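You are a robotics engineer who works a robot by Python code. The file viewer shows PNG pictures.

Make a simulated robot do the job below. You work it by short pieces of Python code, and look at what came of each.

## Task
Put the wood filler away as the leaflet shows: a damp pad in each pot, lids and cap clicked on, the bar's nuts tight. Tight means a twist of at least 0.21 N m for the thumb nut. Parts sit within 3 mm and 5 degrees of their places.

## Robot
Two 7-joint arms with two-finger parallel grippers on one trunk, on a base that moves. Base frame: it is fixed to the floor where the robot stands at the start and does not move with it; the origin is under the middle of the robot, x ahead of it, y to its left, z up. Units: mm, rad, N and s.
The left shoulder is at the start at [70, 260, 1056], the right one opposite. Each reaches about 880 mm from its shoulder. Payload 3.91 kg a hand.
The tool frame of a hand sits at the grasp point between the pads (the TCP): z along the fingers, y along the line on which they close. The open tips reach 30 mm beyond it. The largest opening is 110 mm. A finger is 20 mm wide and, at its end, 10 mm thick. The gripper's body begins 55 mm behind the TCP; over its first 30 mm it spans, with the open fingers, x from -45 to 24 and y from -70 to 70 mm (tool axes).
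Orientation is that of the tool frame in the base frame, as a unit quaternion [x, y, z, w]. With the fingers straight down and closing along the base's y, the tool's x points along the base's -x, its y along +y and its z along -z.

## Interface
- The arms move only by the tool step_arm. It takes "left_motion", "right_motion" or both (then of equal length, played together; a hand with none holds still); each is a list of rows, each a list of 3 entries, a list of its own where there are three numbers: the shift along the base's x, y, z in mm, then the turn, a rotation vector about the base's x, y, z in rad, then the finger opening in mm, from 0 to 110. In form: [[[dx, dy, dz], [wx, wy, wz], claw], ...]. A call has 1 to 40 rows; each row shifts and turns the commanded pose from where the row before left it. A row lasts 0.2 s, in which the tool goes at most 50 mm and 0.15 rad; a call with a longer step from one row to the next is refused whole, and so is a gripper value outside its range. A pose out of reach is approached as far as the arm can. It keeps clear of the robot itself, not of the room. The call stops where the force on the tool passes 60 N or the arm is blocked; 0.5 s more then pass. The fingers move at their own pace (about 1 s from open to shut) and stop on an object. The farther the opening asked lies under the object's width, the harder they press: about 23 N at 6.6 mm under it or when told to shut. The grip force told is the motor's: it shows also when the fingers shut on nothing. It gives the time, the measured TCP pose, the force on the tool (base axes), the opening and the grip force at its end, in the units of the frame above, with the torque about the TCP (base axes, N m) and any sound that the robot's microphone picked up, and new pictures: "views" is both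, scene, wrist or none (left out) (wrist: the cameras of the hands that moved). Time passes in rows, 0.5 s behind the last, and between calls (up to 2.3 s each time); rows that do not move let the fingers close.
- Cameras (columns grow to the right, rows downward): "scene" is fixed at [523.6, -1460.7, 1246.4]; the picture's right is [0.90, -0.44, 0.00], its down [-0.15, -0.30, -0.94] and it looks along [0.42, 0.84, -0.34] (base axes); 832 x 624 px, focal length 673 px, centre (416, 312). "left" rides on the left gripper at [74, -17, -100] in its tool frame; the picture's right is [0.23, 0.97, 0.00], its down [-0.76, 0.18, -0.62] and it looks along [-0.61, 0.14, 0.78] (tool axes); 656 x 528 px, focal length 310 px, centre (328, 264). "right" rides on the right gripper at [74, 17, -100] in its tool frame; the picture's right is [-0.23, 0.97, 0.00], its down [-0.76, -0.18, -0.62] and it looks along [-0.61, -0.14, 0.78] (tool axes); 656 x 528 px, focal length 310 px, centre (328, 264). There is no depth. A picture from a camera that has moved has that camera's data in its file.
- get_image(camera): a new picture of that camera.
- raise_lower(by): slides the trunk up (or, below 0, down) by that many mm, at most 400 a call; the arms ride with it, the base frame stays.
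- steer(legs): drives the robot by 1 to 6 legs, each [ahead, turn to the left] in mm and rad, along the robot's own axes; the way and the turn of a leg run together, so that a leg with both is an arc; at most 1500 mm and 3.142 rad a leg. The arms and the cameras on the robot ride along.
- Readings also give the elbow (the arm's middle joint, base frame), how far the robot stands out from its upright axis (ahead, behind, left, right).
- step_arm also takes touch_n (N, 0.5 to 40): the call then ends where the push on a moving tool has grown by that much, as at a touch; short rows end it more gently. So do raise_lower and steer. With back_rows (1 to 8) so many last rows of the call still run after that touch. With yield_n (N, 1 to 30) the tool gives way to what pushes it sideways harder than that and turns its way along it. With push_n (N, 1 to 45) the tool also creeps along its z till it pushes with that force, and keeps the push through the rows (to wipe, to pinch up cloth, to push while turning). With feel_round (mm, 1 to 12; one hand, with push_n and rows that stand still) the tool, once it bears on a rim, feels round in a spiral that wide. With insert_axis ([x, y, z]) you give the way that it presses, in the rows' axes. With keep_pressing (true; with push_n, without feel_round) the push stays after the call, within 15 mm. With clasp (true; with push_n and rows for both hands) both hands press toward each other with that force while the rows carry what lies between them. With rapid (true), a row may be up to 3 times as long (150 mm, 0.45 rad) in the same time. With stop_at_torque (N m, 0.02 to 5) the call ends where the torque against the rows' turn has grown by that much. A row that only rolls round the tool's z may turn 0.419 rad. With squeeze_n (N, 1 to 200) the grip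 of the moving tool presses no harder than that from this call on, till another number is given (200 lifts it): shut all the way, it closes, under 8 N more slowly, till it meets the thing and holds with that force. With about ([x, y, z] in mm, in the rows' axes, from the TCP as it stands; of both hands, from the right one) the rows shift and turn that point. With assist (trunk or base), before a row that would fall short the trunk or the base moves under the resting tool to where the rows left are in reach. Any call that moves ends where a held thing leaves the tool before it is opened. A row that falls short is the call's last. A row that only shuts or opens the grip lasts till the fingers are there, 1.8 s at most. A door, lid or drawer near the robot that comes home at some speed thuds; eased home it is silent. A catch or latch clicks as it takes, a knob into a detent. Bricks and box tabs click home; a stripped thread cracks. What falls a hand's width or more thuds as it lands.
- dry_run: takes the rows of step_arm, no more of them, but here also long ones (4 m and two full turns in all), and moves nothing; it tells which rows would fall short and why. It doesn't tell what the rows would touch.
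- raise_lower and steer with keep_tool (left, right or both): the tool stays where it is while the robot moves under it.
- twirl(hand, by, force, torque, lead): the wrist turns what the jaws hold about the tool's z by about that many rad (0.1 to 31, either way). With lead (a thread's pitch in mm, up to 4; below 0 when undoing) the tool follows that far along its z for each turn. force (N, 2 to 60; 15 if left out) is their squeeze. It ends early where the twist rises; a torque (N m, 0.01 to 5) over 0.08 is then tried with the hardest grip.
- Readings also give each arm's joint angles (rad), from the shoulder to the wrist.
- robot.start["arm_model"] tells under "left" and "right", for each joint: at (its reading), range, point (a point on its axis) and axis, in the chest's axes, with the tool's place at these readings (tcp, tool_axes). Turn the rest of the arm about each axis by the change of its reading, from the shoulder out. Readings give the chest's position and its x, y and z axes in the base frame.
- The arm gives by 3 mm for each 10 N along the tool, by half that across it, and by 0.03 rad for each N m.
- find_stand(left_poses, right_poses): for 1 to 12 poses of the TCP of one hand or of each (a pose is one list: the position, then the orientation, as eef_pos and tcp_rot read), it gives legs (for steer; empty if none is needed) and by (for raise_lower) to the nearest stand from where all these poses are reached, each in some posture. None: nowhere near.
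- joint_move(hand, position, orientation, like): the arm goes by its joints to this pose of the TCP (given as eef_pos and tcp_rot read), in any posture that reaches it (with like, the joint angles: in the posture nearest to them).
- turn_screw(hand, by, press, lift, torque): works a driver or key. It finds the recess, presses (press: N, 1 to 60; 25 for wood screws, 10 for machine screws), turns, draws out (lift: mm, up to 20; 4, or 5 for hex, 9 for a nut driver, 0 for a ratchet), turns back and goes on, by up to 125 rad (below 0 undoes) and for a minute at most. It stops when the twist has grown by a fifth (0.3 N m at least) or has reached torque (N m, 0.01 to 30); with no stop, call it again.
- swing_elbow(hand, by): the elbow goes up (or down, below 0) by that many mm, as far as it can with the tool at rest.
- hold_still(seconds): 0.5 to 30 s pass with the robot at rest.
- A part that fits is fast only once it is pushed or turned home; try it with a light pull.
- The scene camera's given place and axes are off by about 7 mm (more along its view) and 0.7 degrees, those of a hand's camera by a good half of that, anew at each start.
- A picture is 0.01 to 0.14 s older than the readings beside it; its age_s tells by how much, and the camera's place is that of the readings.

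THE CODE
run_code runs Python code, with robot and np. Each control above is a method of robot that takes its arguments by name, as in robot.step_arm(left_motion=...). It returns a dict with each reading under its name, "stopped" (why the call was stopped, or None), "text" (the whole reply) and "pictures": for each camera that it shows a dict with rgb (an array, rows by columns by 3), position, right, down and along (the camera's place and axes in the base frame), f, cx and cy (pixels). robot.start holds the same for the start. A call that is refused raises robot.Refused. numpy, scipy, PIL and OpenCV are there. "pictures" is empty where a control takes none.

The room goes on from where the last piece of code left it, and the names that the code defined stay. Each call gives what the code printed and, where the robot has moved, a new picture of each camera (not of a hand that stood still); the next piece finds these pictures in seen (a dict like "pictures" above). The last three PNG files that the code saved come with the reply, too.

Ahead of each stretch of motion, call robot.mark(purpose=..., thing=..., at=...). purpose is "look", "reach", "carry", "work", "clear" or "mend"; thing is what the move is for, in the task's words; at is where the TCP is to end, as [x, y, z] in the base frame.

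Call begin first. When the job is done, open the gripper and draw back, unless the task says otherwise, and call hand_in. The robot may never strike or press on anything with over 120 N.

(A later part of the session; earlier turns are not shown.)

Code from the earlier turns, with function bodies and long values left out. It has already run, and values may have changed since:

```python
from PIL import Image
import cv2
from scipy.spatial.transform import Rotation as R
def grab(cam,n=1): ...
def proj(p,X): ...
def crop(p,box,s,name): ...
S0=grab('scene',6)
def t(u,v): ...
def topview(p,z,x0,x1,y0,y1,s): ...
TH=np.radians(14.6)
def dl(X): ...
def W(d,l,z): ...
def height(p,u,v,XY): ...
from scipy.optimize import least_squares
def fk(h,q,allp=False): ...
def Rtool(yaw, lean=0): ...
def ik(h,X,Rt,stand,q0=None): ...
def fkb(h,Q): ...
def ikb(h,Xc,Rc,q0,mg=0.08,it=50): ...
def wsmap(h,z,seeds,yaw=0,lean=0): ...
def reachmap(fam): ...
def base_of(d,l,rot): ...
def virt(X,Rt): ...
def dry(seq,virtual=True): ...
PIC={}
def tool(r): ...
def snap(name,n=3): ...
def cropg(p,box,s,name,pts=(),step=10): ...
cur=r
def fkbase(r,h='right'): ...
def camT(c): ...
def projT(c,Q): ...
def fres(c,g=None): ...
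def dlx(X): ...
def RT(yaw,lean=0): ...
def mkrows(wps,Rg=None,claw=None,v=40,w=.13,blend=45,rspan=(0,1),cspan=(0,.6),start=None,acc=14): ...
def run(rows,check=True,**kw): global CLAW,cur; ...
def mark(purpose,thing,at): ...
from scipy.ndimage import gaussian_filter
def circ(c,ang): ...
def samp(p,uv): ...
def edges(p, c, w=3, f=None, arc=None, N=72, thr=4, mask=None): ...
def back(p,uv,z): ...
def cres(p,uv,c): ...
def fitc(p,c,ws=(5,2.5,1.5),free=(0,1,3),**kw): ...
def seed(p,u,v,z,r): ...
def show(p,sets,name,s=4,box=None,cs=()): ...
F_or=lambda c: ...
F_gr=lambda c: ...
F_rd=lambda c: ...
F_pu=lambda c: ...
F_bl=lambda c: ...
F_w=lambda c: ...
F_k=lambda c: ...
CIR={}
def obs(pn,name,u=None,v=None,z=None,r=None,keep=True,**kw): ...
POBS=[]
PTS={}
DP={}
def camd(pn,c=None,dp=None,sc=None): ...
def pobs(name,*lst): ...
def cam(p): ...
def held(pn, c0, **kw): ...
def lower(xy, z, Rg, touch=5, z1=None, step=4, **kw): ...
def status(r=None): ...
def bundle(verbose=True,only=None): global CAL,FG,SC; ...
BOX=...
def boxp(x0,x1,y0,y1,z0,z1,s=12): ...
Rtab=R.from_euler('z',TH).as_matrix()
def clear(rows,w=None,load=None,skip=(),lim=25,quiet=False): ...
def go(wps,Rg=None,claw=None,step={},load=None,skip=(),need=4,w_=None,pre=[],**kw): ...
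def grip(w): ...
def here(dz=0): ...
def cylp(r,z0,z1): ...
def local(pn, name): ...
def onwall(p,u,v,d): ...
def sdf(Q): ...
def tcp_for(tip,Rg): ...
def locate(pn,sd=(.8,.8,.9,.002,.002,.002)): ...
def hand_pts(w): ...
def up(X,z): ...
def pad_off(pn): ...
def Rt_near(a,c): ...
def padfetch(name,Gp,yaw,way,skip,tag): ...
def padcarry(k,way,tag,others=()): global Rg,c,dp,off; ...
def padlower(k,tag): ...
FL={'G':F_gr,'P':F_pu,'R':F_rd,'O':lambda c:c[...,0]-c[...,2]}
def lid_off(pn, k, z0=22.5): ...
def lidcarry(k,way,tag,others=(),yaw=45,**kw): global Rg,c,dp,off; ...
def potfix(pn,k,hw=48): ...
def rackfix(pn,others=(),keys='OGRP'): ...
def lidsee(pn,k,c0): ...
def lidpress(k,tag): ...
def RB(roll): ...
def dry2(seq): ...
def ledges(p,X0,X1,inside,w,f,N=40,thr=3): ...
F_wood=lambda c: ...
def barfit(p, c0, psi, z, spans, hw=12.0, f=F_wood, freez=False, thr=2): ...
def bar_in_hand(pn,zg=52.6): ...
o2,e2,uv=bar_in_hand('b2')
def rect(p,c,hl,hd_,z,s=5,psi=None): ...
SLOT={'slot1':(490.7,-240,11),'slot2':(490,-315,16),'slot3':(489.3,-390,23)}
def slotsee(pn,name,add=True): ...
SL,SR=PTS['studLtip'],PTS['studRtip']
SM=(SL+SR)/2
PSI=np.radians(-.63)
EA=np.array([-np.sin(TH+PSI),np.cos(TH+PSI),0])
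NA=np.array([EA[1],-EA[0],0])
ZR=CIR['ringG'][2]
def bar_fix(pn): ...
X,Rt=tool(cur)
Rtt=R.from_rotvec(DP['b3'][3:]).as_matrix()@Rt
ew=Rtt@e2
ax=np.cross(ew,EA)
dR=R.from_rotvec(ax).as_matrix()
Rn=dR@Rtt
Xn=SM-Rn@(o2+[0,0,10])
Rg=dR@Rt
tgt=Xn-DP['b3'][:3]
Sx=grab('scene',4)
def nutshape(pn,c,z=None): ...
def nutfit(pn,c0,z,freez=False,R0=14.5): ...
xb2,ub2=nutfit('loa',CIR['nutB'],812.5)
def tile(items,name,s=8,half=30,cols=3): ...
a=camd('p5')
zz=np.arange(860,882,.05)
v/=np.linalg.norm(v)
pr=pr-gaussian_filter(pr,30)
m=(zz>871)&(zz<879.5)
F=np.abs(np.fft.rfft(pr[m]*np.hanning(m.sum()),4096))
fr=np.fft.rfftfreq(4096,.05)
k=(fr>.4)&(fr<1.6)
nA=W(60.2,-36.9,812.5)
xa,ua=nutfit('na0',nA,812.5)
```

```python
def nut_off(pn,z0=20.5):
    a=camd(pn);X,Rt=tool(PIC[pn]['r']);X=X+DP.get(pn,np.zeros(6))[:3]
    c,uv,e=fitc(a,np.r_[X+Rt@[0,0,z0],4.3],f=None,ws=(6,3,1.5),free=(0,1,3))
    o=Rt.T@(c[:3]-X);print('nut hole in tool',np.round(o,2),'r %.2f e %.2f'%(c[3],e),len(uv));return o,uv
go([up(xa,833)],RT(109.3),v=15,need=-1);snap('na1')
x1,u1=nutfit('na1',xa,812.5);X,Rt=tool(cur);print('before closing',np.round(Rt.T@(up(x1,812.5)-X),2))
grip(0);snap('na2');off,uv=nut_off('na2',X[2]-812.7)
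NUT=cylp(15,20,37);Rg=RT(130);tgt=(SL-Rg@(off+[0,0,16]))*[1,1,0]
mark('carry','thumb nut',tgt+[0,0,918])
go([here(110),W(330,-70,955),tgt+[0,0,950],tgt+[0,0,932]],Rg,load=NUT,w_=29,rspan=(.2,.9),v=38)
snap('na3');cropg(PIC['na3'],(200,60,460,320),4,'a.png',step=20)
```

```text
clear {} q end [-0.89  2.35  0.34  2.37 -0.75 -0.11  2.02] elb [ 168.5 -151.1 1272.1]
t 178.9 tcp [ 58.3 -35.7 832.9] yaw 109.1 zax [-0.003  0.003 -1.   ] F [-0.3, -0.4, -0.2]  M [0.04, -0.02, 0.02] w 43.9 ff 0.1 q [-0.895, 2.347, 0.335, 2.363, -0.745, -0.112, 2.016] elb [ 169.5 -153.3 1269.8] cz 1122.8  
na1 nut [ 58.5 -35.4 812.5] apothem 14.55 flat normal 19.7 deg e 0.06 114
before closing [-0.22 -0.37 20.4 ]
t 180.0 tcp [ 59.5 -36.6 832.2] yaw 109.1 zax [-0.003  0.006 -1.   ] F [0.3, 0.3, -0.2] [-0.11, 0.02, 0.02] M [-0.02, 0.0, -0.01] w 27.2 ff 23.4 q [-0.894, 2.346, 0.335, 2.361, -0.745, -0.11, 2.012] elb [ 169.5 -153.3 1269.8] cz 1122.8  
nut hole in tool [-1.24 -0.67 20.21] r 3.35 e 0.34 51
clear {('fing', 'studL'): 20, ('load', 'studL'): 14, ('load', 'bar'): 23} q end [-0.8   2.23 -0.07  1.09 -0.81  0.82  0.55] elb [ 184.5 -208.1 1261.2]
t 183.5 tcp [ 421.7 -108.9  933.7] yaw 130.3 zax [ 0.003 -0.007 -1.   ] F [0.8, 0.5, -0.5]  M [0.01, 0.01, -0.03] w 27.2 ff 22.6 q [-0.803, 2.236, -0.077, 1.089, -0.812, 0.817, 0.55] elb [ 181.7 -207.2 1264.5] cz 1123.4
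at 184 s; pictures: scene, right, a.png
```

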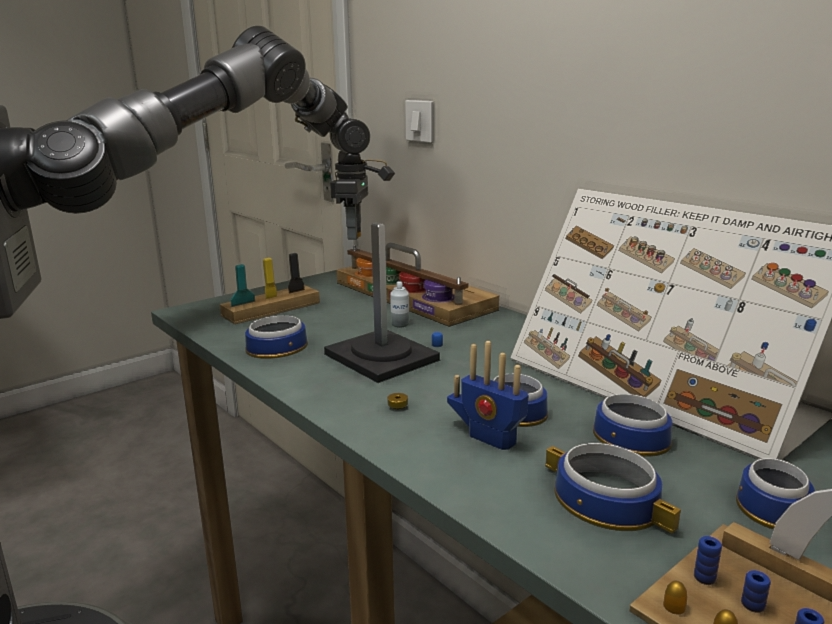

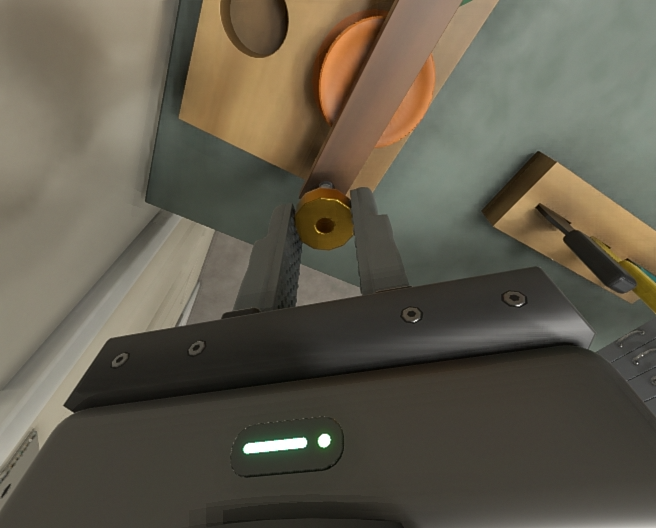

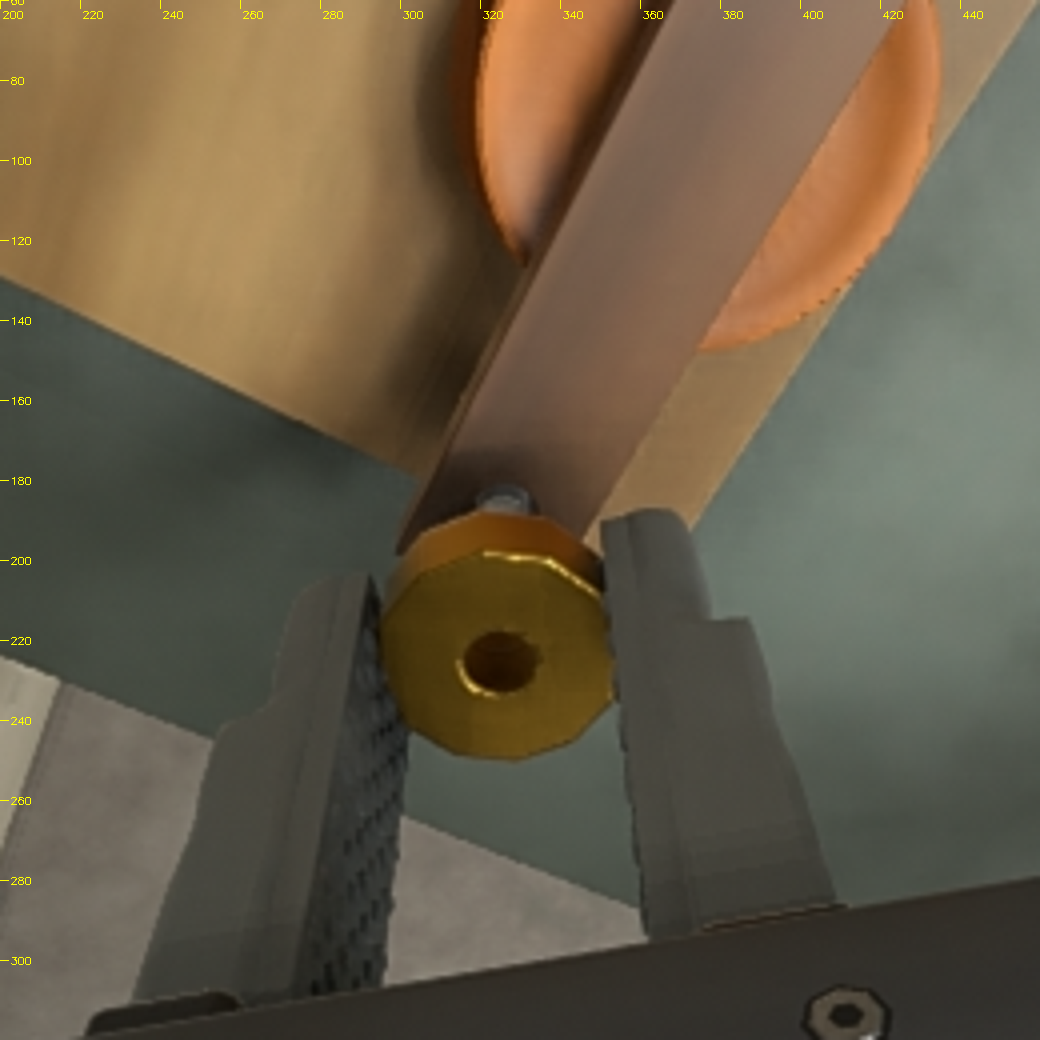

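```python
def rack_locate(pn,circs=(),lines=(),slots=(),name='a.png'):
    DP[pn]=np.zeros(6);a=camd(pn);E_=[];L_=[];pts_=[]
    for cc,kw in circs:
        c_,uv,e=fitc(a,cc,free=(0,1),ws=(4,2,1.5),**kw);E_.append((cc,uv))
    for off_,a0_,a1_,ax in lines:
        n_,e_=(NA,EA) if ax=='n' else (EA,NA)
        uv=ledges(a,up(SM,ZR)+n_*off_+e_*a0_,up(SM,ZR)+n_*off_+e_*a1_,up(SM,ZR)+NA*30,5,F_wood);L_.append((off_,n_,uv))
    for k in slots:
        SLOT[k]=(*dlx(PTS[k])[:2],SLOT[k][2]);slotsee(pn,k);pts_+=[(PTS[k],o[2]) for o in POBS if o[:2]==(pn,k)]
    sd=np.array([1,1,1,.0015,.0015,.002])
    def f(x):
        p=camd(pn,dp=x);r_=[x/sd]+[(proj(p,Q)-uv)/.25 for Q,uv in pts_]+[cres(p,uv,cc)/.5 for cc,uv in E_]
        for off_,n_,uv in L_:
            X,sc=back(p,uv,ZR);r_.append(((X-SM)@n_-off_)/sc/.6)
        return np.concatenate(r_)
    s=least_squares(f,np.zeros(6),x_scale=sd,loss='soft_l1');DP[pn]=s.x
    print('dp',np.round(np.r_[Rtab.T@s.x[:3],Rtab.T@s.x[3:6]*1e3],2),'cost',round(s.cost,1),[len(u[-1]) for u in E_+L_],len(pts_))
    return s.x,np.concatenate([u[-1] for u in E_+L_])
# the rack's ends, from pictures that are already located
for pn,sg in (('loc',1),('o4',1),('lpc',-1),('hc',-1),('lrc',-1)):
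    a=camd(pn);rg_=(-35,-5) if sg>0 else (-30,85)
    uv=ledges(a,up(SM,ZR)+EA*sg*184+NA*rg_[0],up(SM,ZR)+EA*sg*184+NA*rg_[1],up(SM,ZR),8,F_wood);print(pn,np.round(np.median((back(a,uv,ZR)[0]-SM)@EA),2),len(uv))
def nut_off(pn,z0=20.4):
    a=camd(pn);X,Rt=tool(PIC[pn]['r']);d_=DP.get(pn,np.zeros(6));X=X+d_[:3];Rt=R.from_rotvec(d_[3:]).as_matrix()@Rt;c0=X+Rt@[0,0,z0]
    uv=edges(a,np.r_[c0,14.8],4,f=lambda k:k[...,0]-k[...,2],arc=('far',55),N=240)
    Rl=Rtab.T@Rt;ph=np.arctan2(-Rl[0,1],Rl[1,1])
    def res(x):
        Q,sc=back(a,uv,c0[2]);v=Q[:,:2]-x[:2];an=np.arctan2(v[:,1],v[:,0])-TH-x[2];an=(an+np.pi/12)%(np.pi/6)-np.pi/12
        return (np.linalg.norm(v,axis=1)*np.cos(an)-14.55)/sc
    s=least_squares(res,np.r_[c0[:2],ph],loss='cauchy',f_scale=.3,x_scale=[1,1,.05]);o=Rt.T@(np.r_[s.x[:2],c0[2]]-X)
    print('nut in tool',np.round(o,2),'turn %.1f'%np.degrees(s.x[2]-ph),'e %.2f'%np.median(np.abs(s.fun)));return o,uv
nut_off('na1');nut_off('na2')
```

```text
loc 184.67 26
o4 184.6 33
lpc -185.06 40
hc -184.98 40
lrc -184.78 25
nut in tool [-0.22 -0.35 20.4 ] turn 0.1 e 0.05
nut in tool [-0.28 -0.26 20.4 ] turn 10.2 e 0.08
at 184 s; pictures: none, as the robot has not moved
```

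```python
dp,uv=rack_locate('na3',circs=[(CIR['hB'],dict(f=F_k,arc=('far',80))),(np.r_[W(421.7,-165,859.3),29.35],dict(f=FL['O'],arc=('far',80),mask=lambda q:q[0]>385))],lines=[(-40.08,60,170,'n'),(95.89,100,180,'n'),(184.7,25,90,'e')])
off,u2=nut_off('na3');X,Rt=tool(cur);Rtt=R.from_rotvec(dp[3:]).as_matrix()@Rt
print('nut foot - stud',np.round(Rtab.T@(X+dp[:3]+Rtt@(off+[0,0,16])-SL),2))
a=camd('na3');an=np.linspace(0,6.28,24)
cropg(a,(285,160,375,260),10,'a.png',np.r_[u2,proj(a,circ(np.r_[SL[:2],871.7,3.9],an))]);cropg(a,(150,0,520,260),3,'b.png',uv,step=20)
```

```text
dp [ 2.98 -1.34 -0.75  3.06 15.36 -3.02] cost 45.3 [20, 21, 39, 28, 40] 0
nut in tool [-0.08 -0.15 20.4 ] turn 9.7 e 0.12
nut foot - stud [ 2.11 -1.7  14.79]
at 184 s; pictures: a.png, b.png
```

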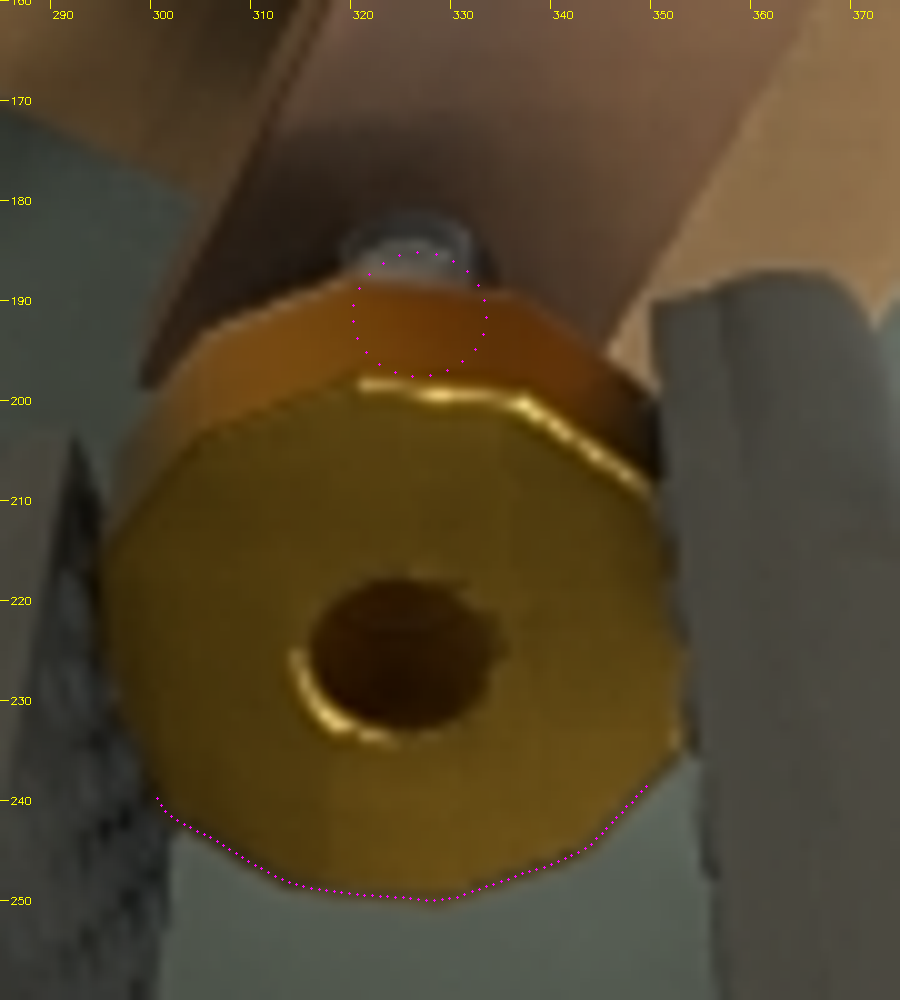

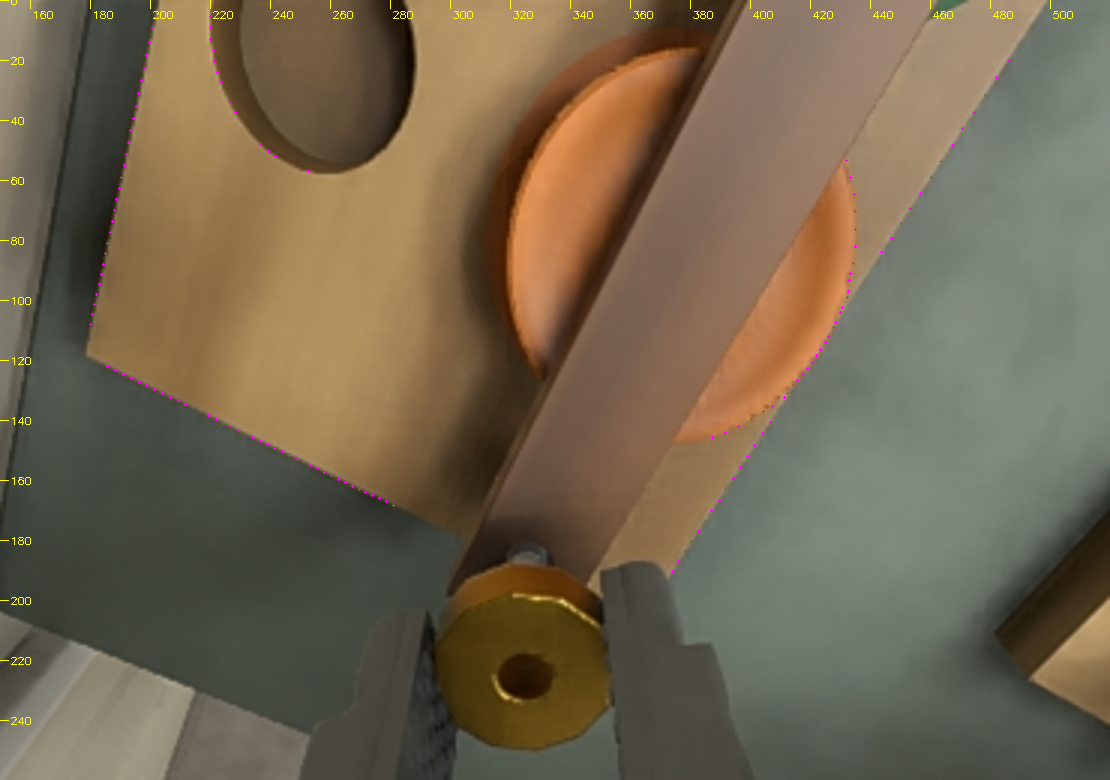

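```python
for circs in ([],[(CIR['hB'],dict(f=F_k,arc=('far',120)))]):
    dp,uv=rack_locate('na3',circs=circs,lines=[(-40.08,60,170,'n'),(95.89,100,180,'n'),(184.7,25,90,'e')])
    Rtt=R.from_rotvec(dp[3:]).as_matrix()@Rt
    print('nut foot - stud',np.round(Rtab.T@(X+dp[:3]+Rtt@(off+[0,0,16])-SL),2))
    a=camd('na3');c_,uv_,e=fitc(a,np.r_[W(421.7,-165,859.3),29.35],f=FL['O'],arc=('far',80),mask=lambda q:q[0]>385,free=(0,1));print('lidO',dl(c_[:3]))
    c_,uv_,e=fitc(a,CIR['hB'],f=F_k,free=(0,1,3));print('hB',dl(c_[:3]),c_[3],len(uv_),dl(CIR['hB'][:3]))
    cb,psi,hw,u_=barfit(a,up(SM,871.5),PSI,871.5,[(1,70,160),(-1,70,160)],hw=11.7,f=None)
    print('stud base px',proj(a,up(SL,871.5)+Rt_near(a,SL)*3.9),'hole px',proj(a,up(SL,871.5)+Rt_near(a,SL)*5))
```

```text
dp [ 0.94 -1.44 -0.71 -0.42 -0.17 -0.85] cost 19.0 [39, 28, 40] 0
nut foot - stud [ 0.64 -1.92 14.83]
lidO [ 420.8 -165.5  859.3]
hB [ 491.4 -162.6  829.4] 17.949825911988555 44 [ 491.4 -162.4  829.4]
bar [ 420.2 -276.6  871.5] psi -0.605 deg hw 11.80 [36, 40] e 0.11
stud base px [325.16487243 184.75708249] hole px [325.19125266 182.94865909]
dp [ 0.94 -1.47 -0.71 -0.13 -0.19 -1.02] cost 20.6 [29, 39, 28, 40] 0
nut foot - stud [ 0.64 -1.95 14.83]
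lidO [ 420.8 -165.5  859.3]
hB [ 491.4 -162.6  829.4] 17.948976882840146 44 [ 491.4 -162.4  829.4]
bar [ 420.2 -276.6  871.5] psi -0.612 deg hw 11.79 [36, 40] e 0.11
stud base px [325.14999602 184.7851544 ] hole px [325.1771637  182.97712263]
at 184 s; pictures: none, as the robot has not moved
```

```python
Rg=RT(130.3);tgt=SL-Rg@(off+[0,0,16])-dp[:3];print(dl(tgt))
lower(tgt,911,Rg,touch=3,z1=925,step=2)
snap('na4');dp,uv=rack_locate('na4',circs=[(CIR['hB'],dict(f=F_k,arc=('far',120)))],lines=[(-40.08,60,170,'n'),(95.89,100,180,'n'),(184.7,25,90,'e')])
off,u2=nut_off('na4');X,Rt=tool(cur);Rtt=R.from_rotvec(dp[3:]).as_matrix()@Rt
print('nut foot - stud',np.round(Rtab.T@(X+dp[:3]+Rtt@(off+[0,0,16])-SL),2))
cropg(PIC['na4'],(285,160,375,260),8,'a.png',u2);Sx=grab('scene',4);cropg(Sx,(335,215,385,275),14,'b.png')
```

```text
[ 421.1 -107.2  918.9]
t 186.1 tcp [ 422.1 -108.   916.1] yaw 130.1 zax [-0.002  0.004 -1.   ] F [0.3, -0.4, -1.0]  M [-0.01, -0.02, -0.01] w 27.2 ff 22.7 q [-0.833, 2.215, -0.051, 1.093, -0.787, 0.792, 0.565] elb [ 187.6 -211.2 1252. ] cz 1123.4 STOP stopped in row 10 (right hand): the force on the tool changed by as much as was asked; the commanded pose now lies on the row's line, as far along as the tool g 
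dp [ 0.47 -0.64  0.46  0.49 -0.66  0.8 ] cost 39.0 [26, 40, 27, 40] 0
nut in tool [-0.08 -0.27 20.4 ] turn 9.9 e 0.12
nut foot - stud [ 0.53  0.28 -1.6 ]
at 186 s; pictures: scene, right, a.png, b.png
```

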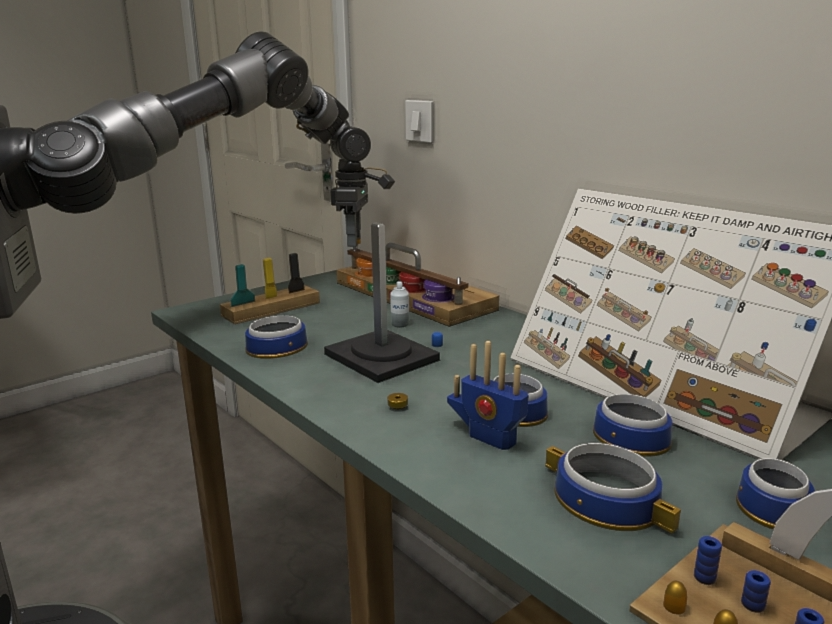

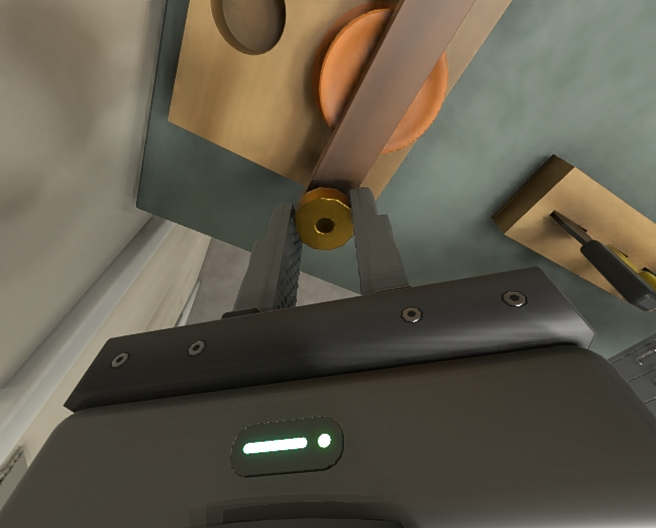

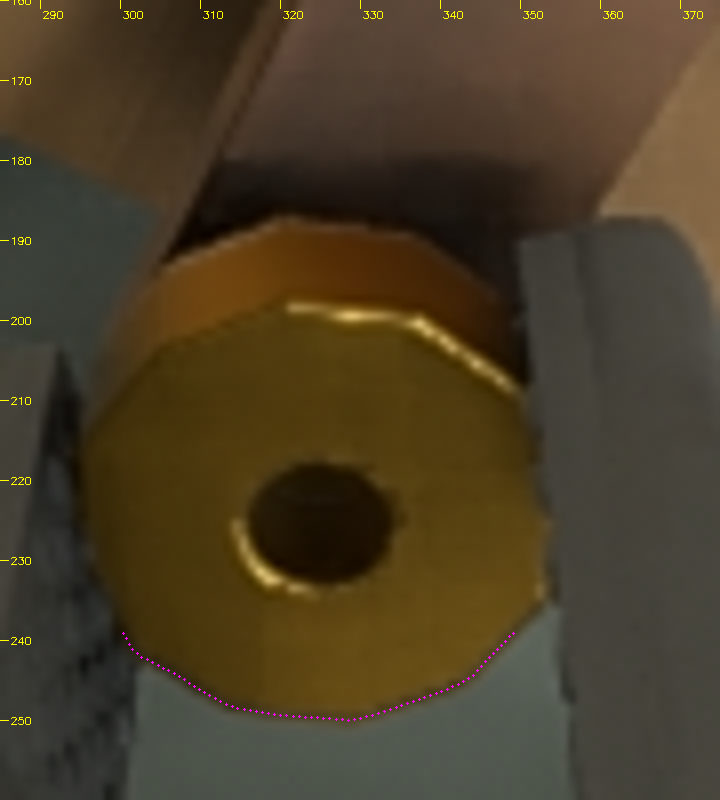

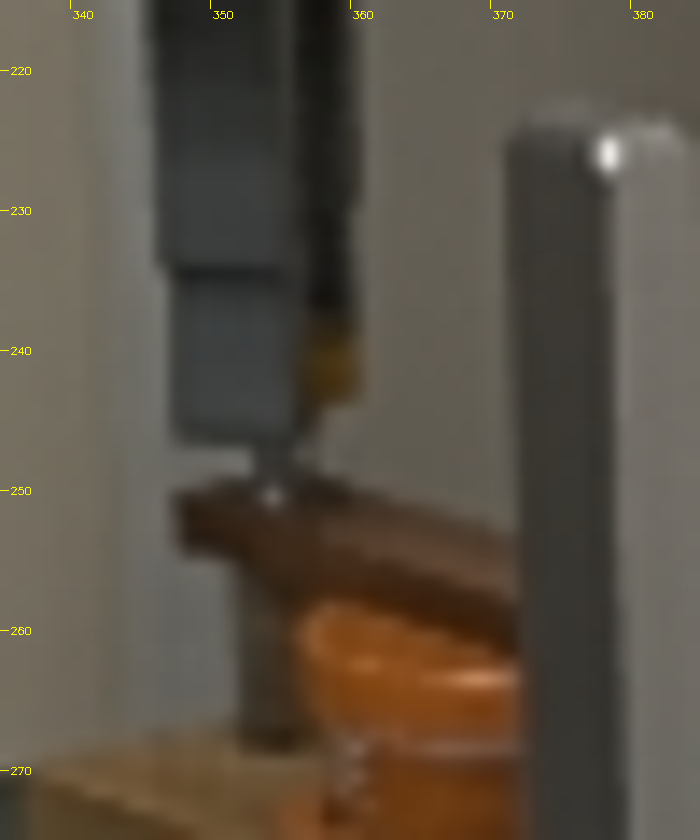

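```python
mark('work','thumb nut',up(SL,908))
zax=tool(cur)[1][:,2]
rows=[[[0,0,0],[0,0,-.3],0] for i in range(7)]
clear(rows,w=29,lim=25)
run(rows,push_n=4,stop_at_torque=.15);print(cur['text'][-300:])
snap('na5');dp,U=rackfix('na5');off,u2=nut_off('na5');print('true z',cur['right_eef_pos'][2]+dp[2])
```

```text
clear {('fing', 'studL'): 7, ('fing', 'bar'): 13} q end [-0.99  2.1   0.47  0.9  -1.27  0.58  2.31] elb [ 201.4 -218.4 1211. ]
t 188.0 tcp [ 421.4 -109.   911.2] yaw 9.6 zax [ 0.008 -0.006 -1.   ] F [1.9, -0.7, 1.0]  M [0.02, 0.0, 0.06] w 27.2 ff 22.8 q [-1.002, 2.098, 0.461, 0.908, -1.248, 0.576, 2.33] elb [ 199.1 -217.2 1209.5] cz 1123.4  
 about the tool's z of: [0.698, -6.283]
trunk travel left (down, up): [-635.0, 305.0]
robot x, y, heading: [238.1, -382.9, 1.381]
stands out: [569.0, 284.0, 325.0, 784.0]
chest position: [244.5, -384.4, 1123.4]
chest axes: [[0.1911, 0.9816, 0.0002], [-0.9816, 0.1911, 0.0005], [0.0005, -0.0003, 1.0]]
['ringO', 'ringG'] locate na5 [ 0.2  0.9 -0.2  0.6  0.1 -0. ] cost 1.8
nut in tool [-0.01 -0.26 20.4 ] turn 9.2 e 0.09
true z 910.9558833583446
at 188 s; pictures: scene, right
```

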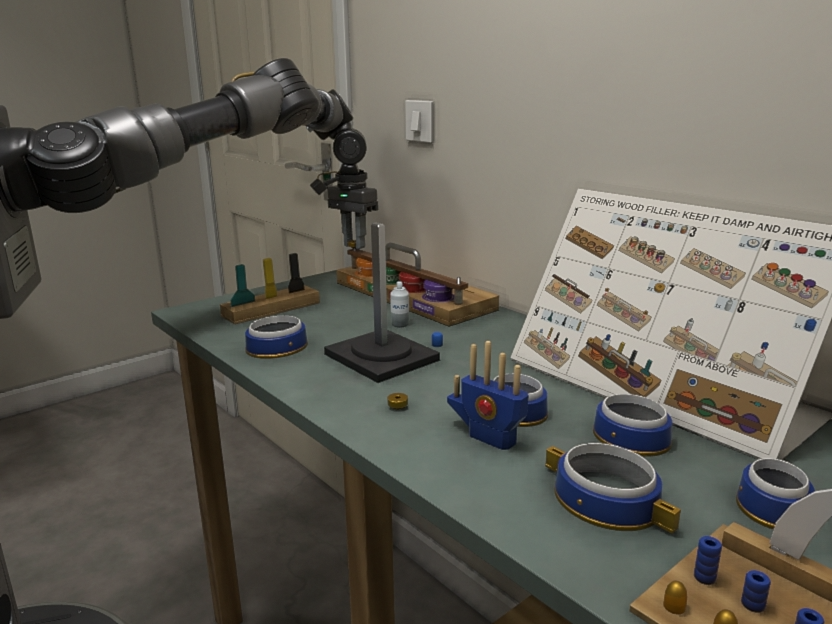

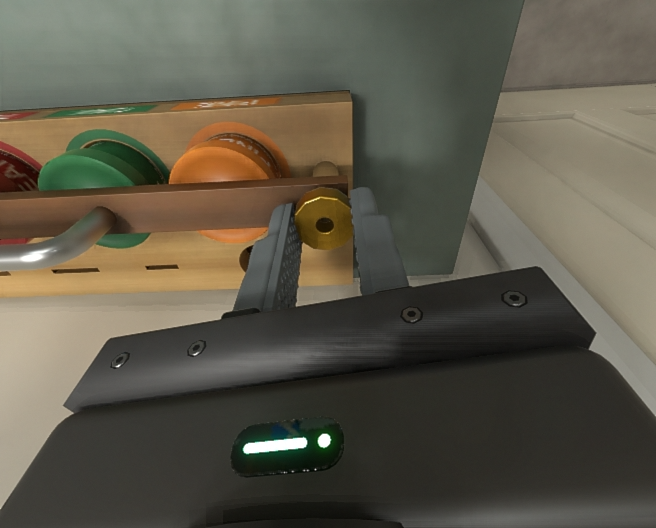

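```python
mark('work','thumb nut',up(SL,908))
cur=robot.twirl(hand='right',by=22,force=15,torque=.28,lead=1.25);status();CLAW=cur['right_grip_width']
print([k for k in cur if not k.startswith(('left','right_'))])
snap('na6');dp,U=rackfix('na6');print('true z',cur['right_eef_pos'][2]+dp[2])
cropg(PIC['na6'],(265,150,395,270),8,'a.png');Sx=grab('scene',4);cropg(Sx,(335,215,385,275),14,'b.png')
```

```text
t 253.8 tcp [ 420.5 -108.2  908.1] yaw -11.5 zax [ 0.014 -0.009 -1.   ] F [0.7, 1.0, -0.8] [0.14, 0.85, -0.41] M [0.03, 0.02, 0.0] w 42.3 ff 0.1 q [-1.005, 2.087, 0.485, 0.918, -1.26, 0.545, 2.697] elb [ 201.5 -221.9 1208.4] cz 1123.4  ['fingers rolled: 19.199', 'strokes: 7']
['stopped', 'text', 't', 'trunk travel left (down, up)', 'robot x, y, heading', 'stands out', 'chest position', 'chest axes', 'fingers rolled', 'strokes', 'pictures']
['ringO', 'ringG'] locate na6 [ 0.5  0.4  1.  -1.  -0.2  1.6] cost 2.6
true z 909.0614073421254
at 254 s; pictures: scene, right, a.png, b.png
```

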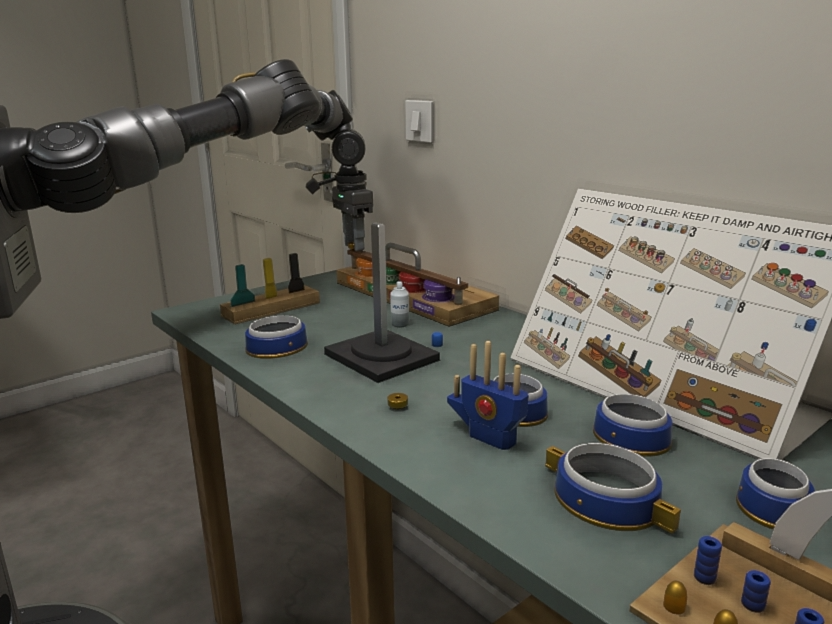

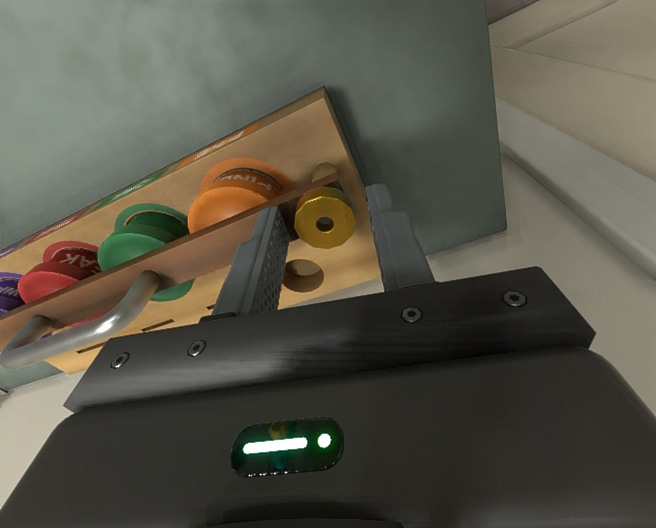

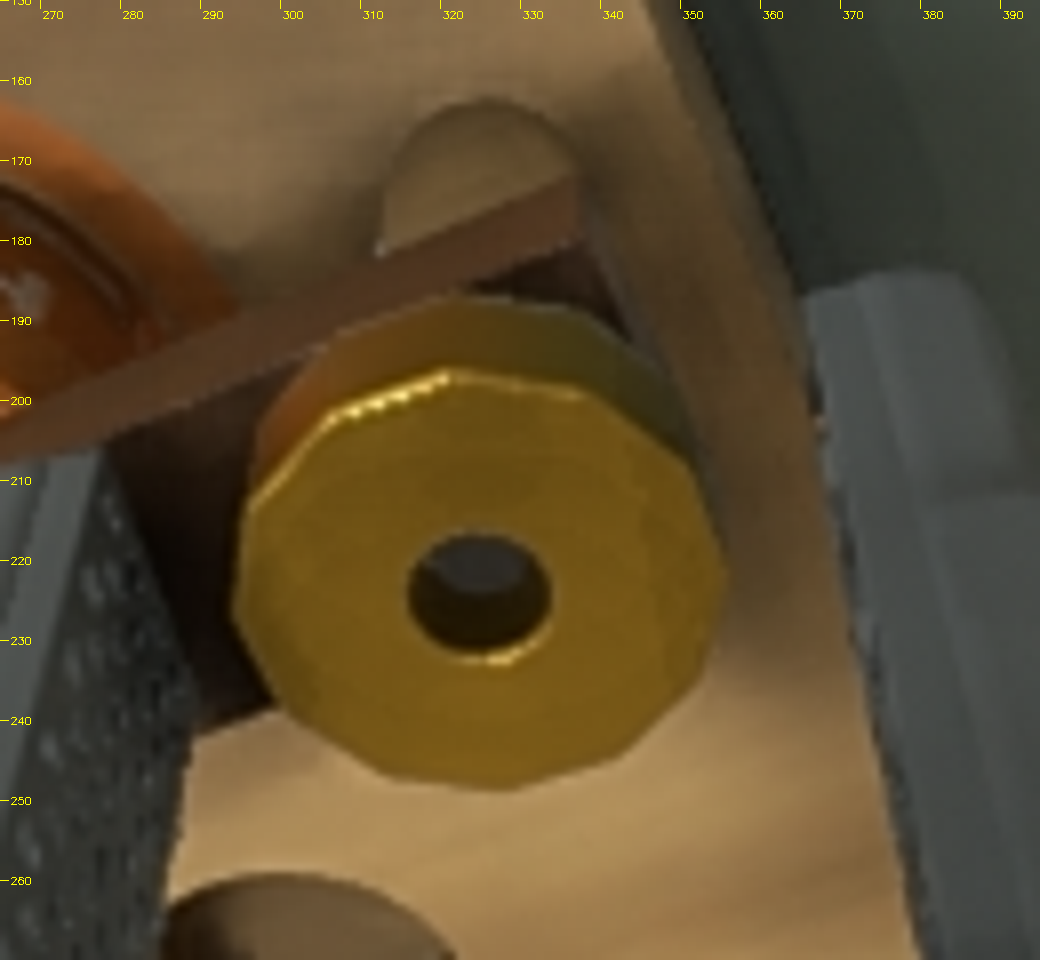

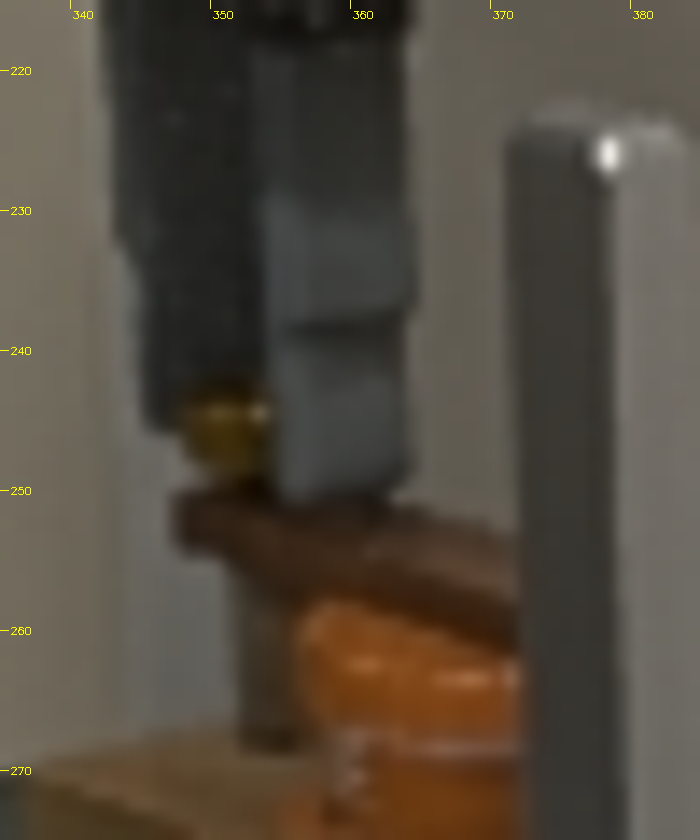

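```python
print(cur['text'],cur['stopped'])
def nut_z(pn,S_):
    a=camd(pn);z=888.
    for w in (4,2):
        uv=edges(a,np.r_[S_[:2],z,14.8],w,f=None,arc=('far',60),N=240);uh=edges(a,np.r_[S_[:2],z,4.2],w,f=F_k)
        def res(x):
            Q,sc=back(a,uv,x[0]);v=Q[:,:2]-S_[:2];an=np.arctan2(v[:,1],v[:,0])-TH-x[1];an=(an+np.pi/12)%(np.pi/6)-np.pi/12
            return np.r_[(np.linalg.norm(v,axis=1)*np.cos(an)-14.55)/sc,cres(a,uh,np.r_[S_[:2],x[0],4.2])]
        s=min((least_squares(res,[z,ph],loss='cauchy',f_scale=.5,x_scale=[1,.05]) for ph in (0,.17,.35)),key=lambda s:s.cost);z=s.x[0]
    print(pn,'nut top z %.2f phase %.1f e %.2f'%(z,np.degrees(s.x[1])%30,np.median(np.abs(s.fun))));return z
nut_z('na5',SL);nut_z('na6',SL)
a=camd('na6');cb,psi,hw,u_=barfit(a,up(SM,871.5),PSI,871.5,[(1,95,135),(-1,95,135)],hw=11.7,f=None,freez=True)
print('bar corner',dl(onwall(a,337,180,dlx(SL)[0]-12)),dl(onwall(a,337,171.5,dlx(SL)[0]-12)))
```

```text
t: 253.8
left_eef_pos: [301.0, 139.2, 1203.7]
left_tcp_rot: [-0.638, 0.77, 0.0, 0.0]
left_wrist_force: [0.5, -1.1, -1.1]
left_mean force: [0.18, -0.19, 0.03]
left_moment: [0.01, 0.01, 0.01]
left_grip_width: 110.1
left_finger_force: 0.1
left_joint angles: [2.677, -0.155, -2.562, 1.356, -0.475, 1.285, -3.011]
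left_elbow: [113.2, -93.3, 1445.7]
right_eef_pos: [1046.2, -82.7, 908.1]
right_tcp_rot: [-0.027, 1.0, -0.003, 0.008]
right_wrist_force: [0.7, 1.0, -0.8]
right_mean force: [0.14, 0.85, -0.41]
right_moment: [0.03, 0.02, 0.0]
right_grip_width: 42.3
right_finger_force: 0.1
right_joint angles: [-1.005, 2.087, 0.485, 0.918, -1.26, 0.545, 2.697]
right_elbow: [862.9, -248.0, 1208.4]
trunk travel left (down, up): [-635.0, 305.0]
robot x, y, heading: [238.0, -382.9, 1.381]
stands out: [570.0, 284.0, 325.0, 778.0]
chest position: [244.3, -383.9, 1123.4]
chest axes: [[0.1909, 0.9816, -0.0003], [-0.9816, 0.1909, 0.0003], [0.0004, 0.0002, 1.0]]
fingers rolled: 19.199
strokes: 7 None
na5 nut top z 890.46 phase 18.1 e 0.17
na6 nut top z 886.95 phase 25.7 e 0.20
bar [ 418.2 -276.5  875.2] psi -0.612 deg hw 11.70 [20, 40] e 0.04
bar corner [410.1 -96.7 871.9] [410.1 -96.5 862. ]
at 254 s; pictures: none, as the robot has not moved
```

```python
cur=robot.twirl(hand='right',by=9,force=15,torque=.28,lead=1.25);status();CLAW=cur['right_grip_width'];print(cur['stopped'])
snap('na7');dp,U=rackfix('na7');print('true z',cur['right_eef_pos'][2]+dp[2]);nut_z('na7',SL)
```

```text
t 291.9 tcp [ 420.3 -107.6  907.6] yaw 12.9 zax [ 0.002 -0.014 -1.   ] F [0.4, -0.6, 0.1] [0.26, -0.06, -0.25] M [0.02, -0.02, 0.0] w 42.3 ff 0.1 q [-0.984, 2.115, 0.386, 0.934, -1.197, 0.611, 2.318] elb [ 198.2 -215.4 1213.5] cz 1123.4  ['fingers rolled: 9.006', 'strokes: 4']
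None
['ringO', 'ringG'] locate na7 [ 0.4 -0.   1.  -0.5 -0.2 -0.1] cost 1.9
true z 908.6268893424866
na7 nut top z 885.88 phase 10.1 e 0.19
at 292 s; pictures: scene, right
```

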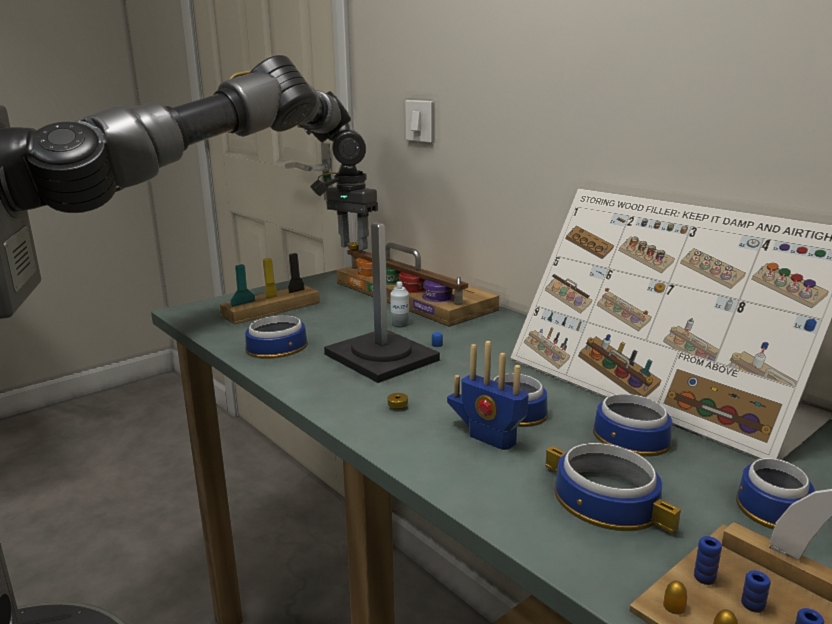

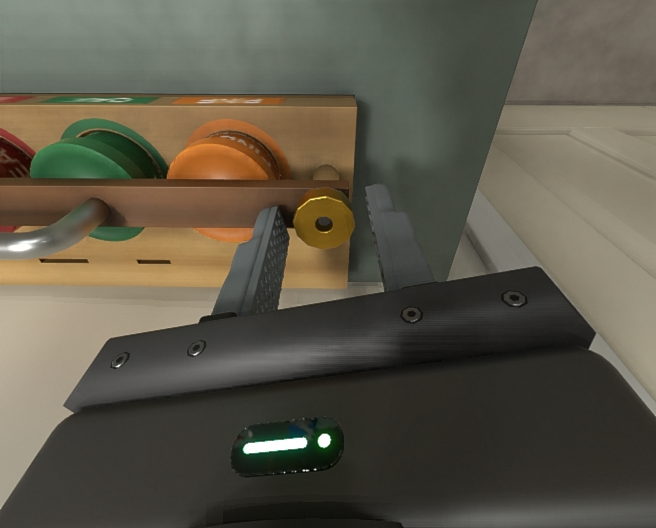

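```python
tile([('na5',(324,215)),('na6',(324,215)),('na7',(324,215))],'a.png',s=6,half=42)
Sx=grab('scene',10);cropg(Sx,(340,232,372,272),24,'b.png')
for pn in ('na6','na7'):
    a=camd(pn);c_,uv,e=fitc(a,np.r_[SL[:2],886.5,4.2],f=F_k,free=(0,1),ws=(2,1.5));print(pn,'hole',dl(c_[:3]),e)
    print('stud far edge px',proj(a,SL-Rt_near(a,SL)*3.0))
    im=a['avg'];u=int(proj(a,SL)[0]);print(np.round(im[212:235,u-1:u+2].mean(1)[:,2]).astype(int))
```

```text
na6 hole [ 422.4 -108.8  886.5] 0.1681089267403702
stud far edge px [325.2517841  223.85277876]
[18 18 23 28 41 25 32 36 36 35 34 34 14  5  3  4  3  0  0 10 66 23 19]
na7 hole [ 421.7 -108.7  886.5] 0.12472033533095477
stud far edge px [324.37634707 225.30187185]
[21 21 24 31 40 30 39 43 42 41 41 39 38 24  7  4  4  0  0 11 81 23 12]
at 292 s; pictures: a.png, b.png
```

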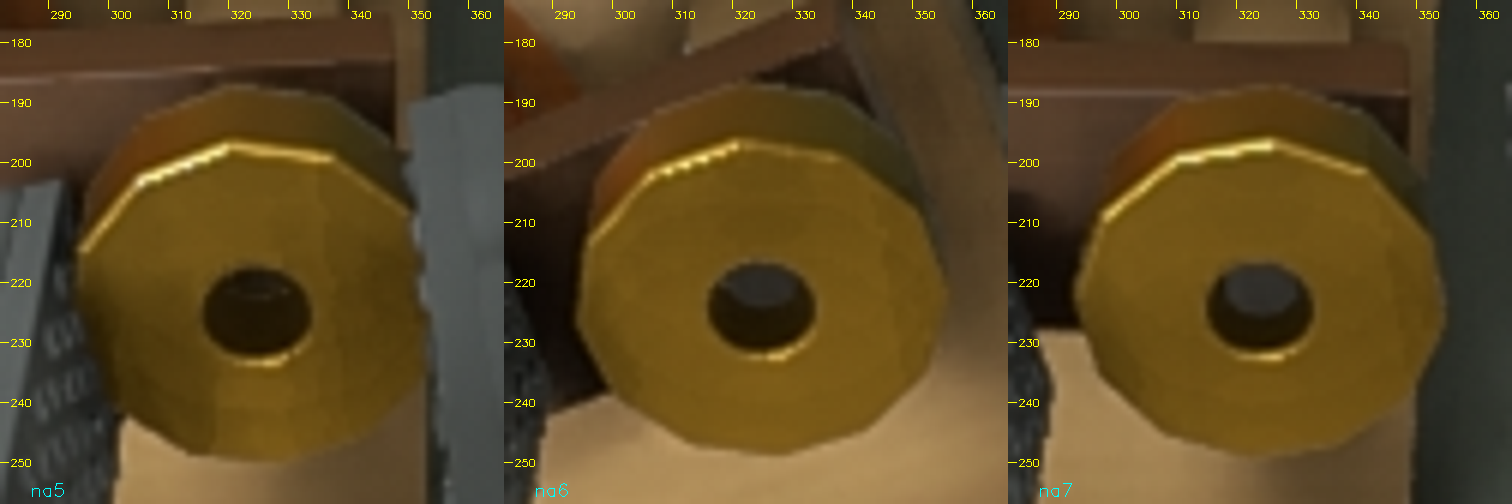

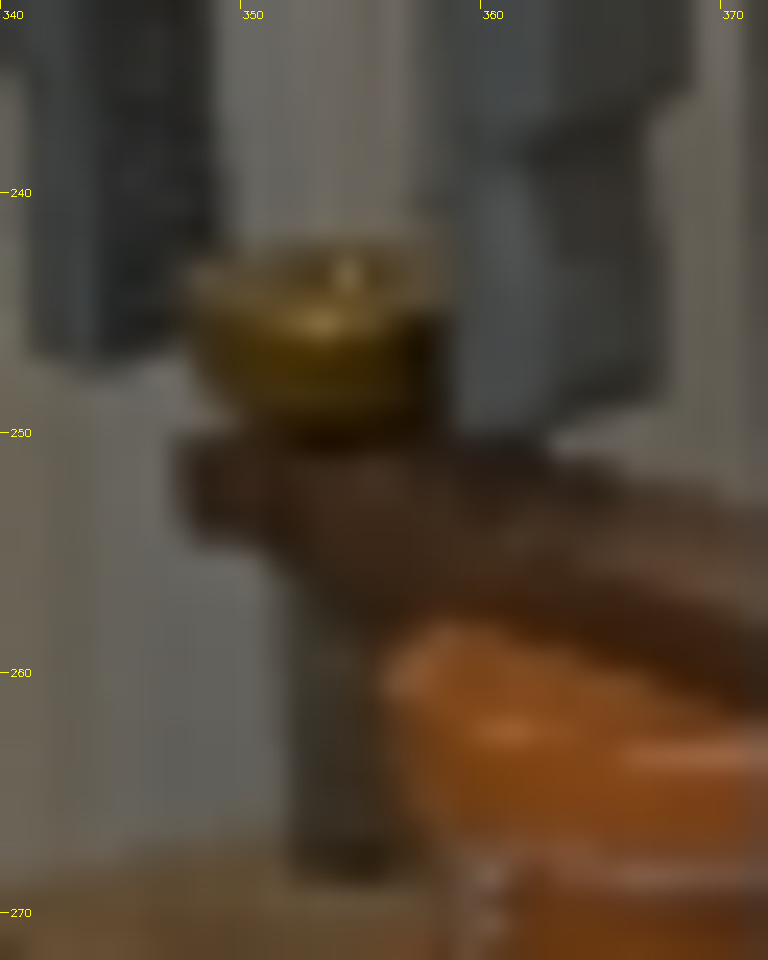

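```python
grip(0);snap('na8');dp,U=rackfix('na8');nut_z('na8',SL)
rows=[[[0,0,0],[0,0,-.05],0] for i in range(8)]+[[[0,0,0],[0,0,0],0]]*2
run(rows,stop_at_torque=.28)
snap('na9');dp,U=rackfix('na9');nut_z('na9',SL)
tile([('na7',(324,215)),('na8',(324,215)),('na9',(324,215))],'a.png',s=6,half=42)
```

```text
t 293.1 tcp [ 421.9 -108.8  906.9] yaw 12.9 zax [ 0.002 -0.014 -1.   ] F [1.2, 1.5, 0.6] [0.33, 0.37, -0.06] M [-0.02, -0.09, -0.02] w 29.1 ff 23.2 q [-0.983, 2.114, 0.386, 0.934, -1.197, 0.611, 2.316] elb [ 198.2 -215.4 1213.5] cz 1123.4  
['ringO', 'ringG'] locate na8 [-0.8  0.5  1.3 -0.8  0.1 -0.7] cost 4.1
na8 nut top z 885.88 phase 9.0 e 0.22
t 295.6 tcp [ 420.7 -108.7  909.8] yaw -10.2 zax [ 0.002 -0.011 -1.   ] F [-0.4, 3.1, 1.2] [-0.38, 2.28, -0.51] M [-0.06, -0.04, 0.0] w 27.4 ff 23.2 q [-0.993, 2.098, 0.44, 0.929, -1.232, 0.578, 2.697] elb [ 201.2 -216.9 1212. ] cz 1125.2  
['ringO', 'ringG'] locate na9 [-0.6  1.1 -1.   0.8  0.6 -0. ] cost 3.2
na9 nut top z 886.25 phase 10.2 e 0.13
at 296 s; pictures: scene, right, a.png
```

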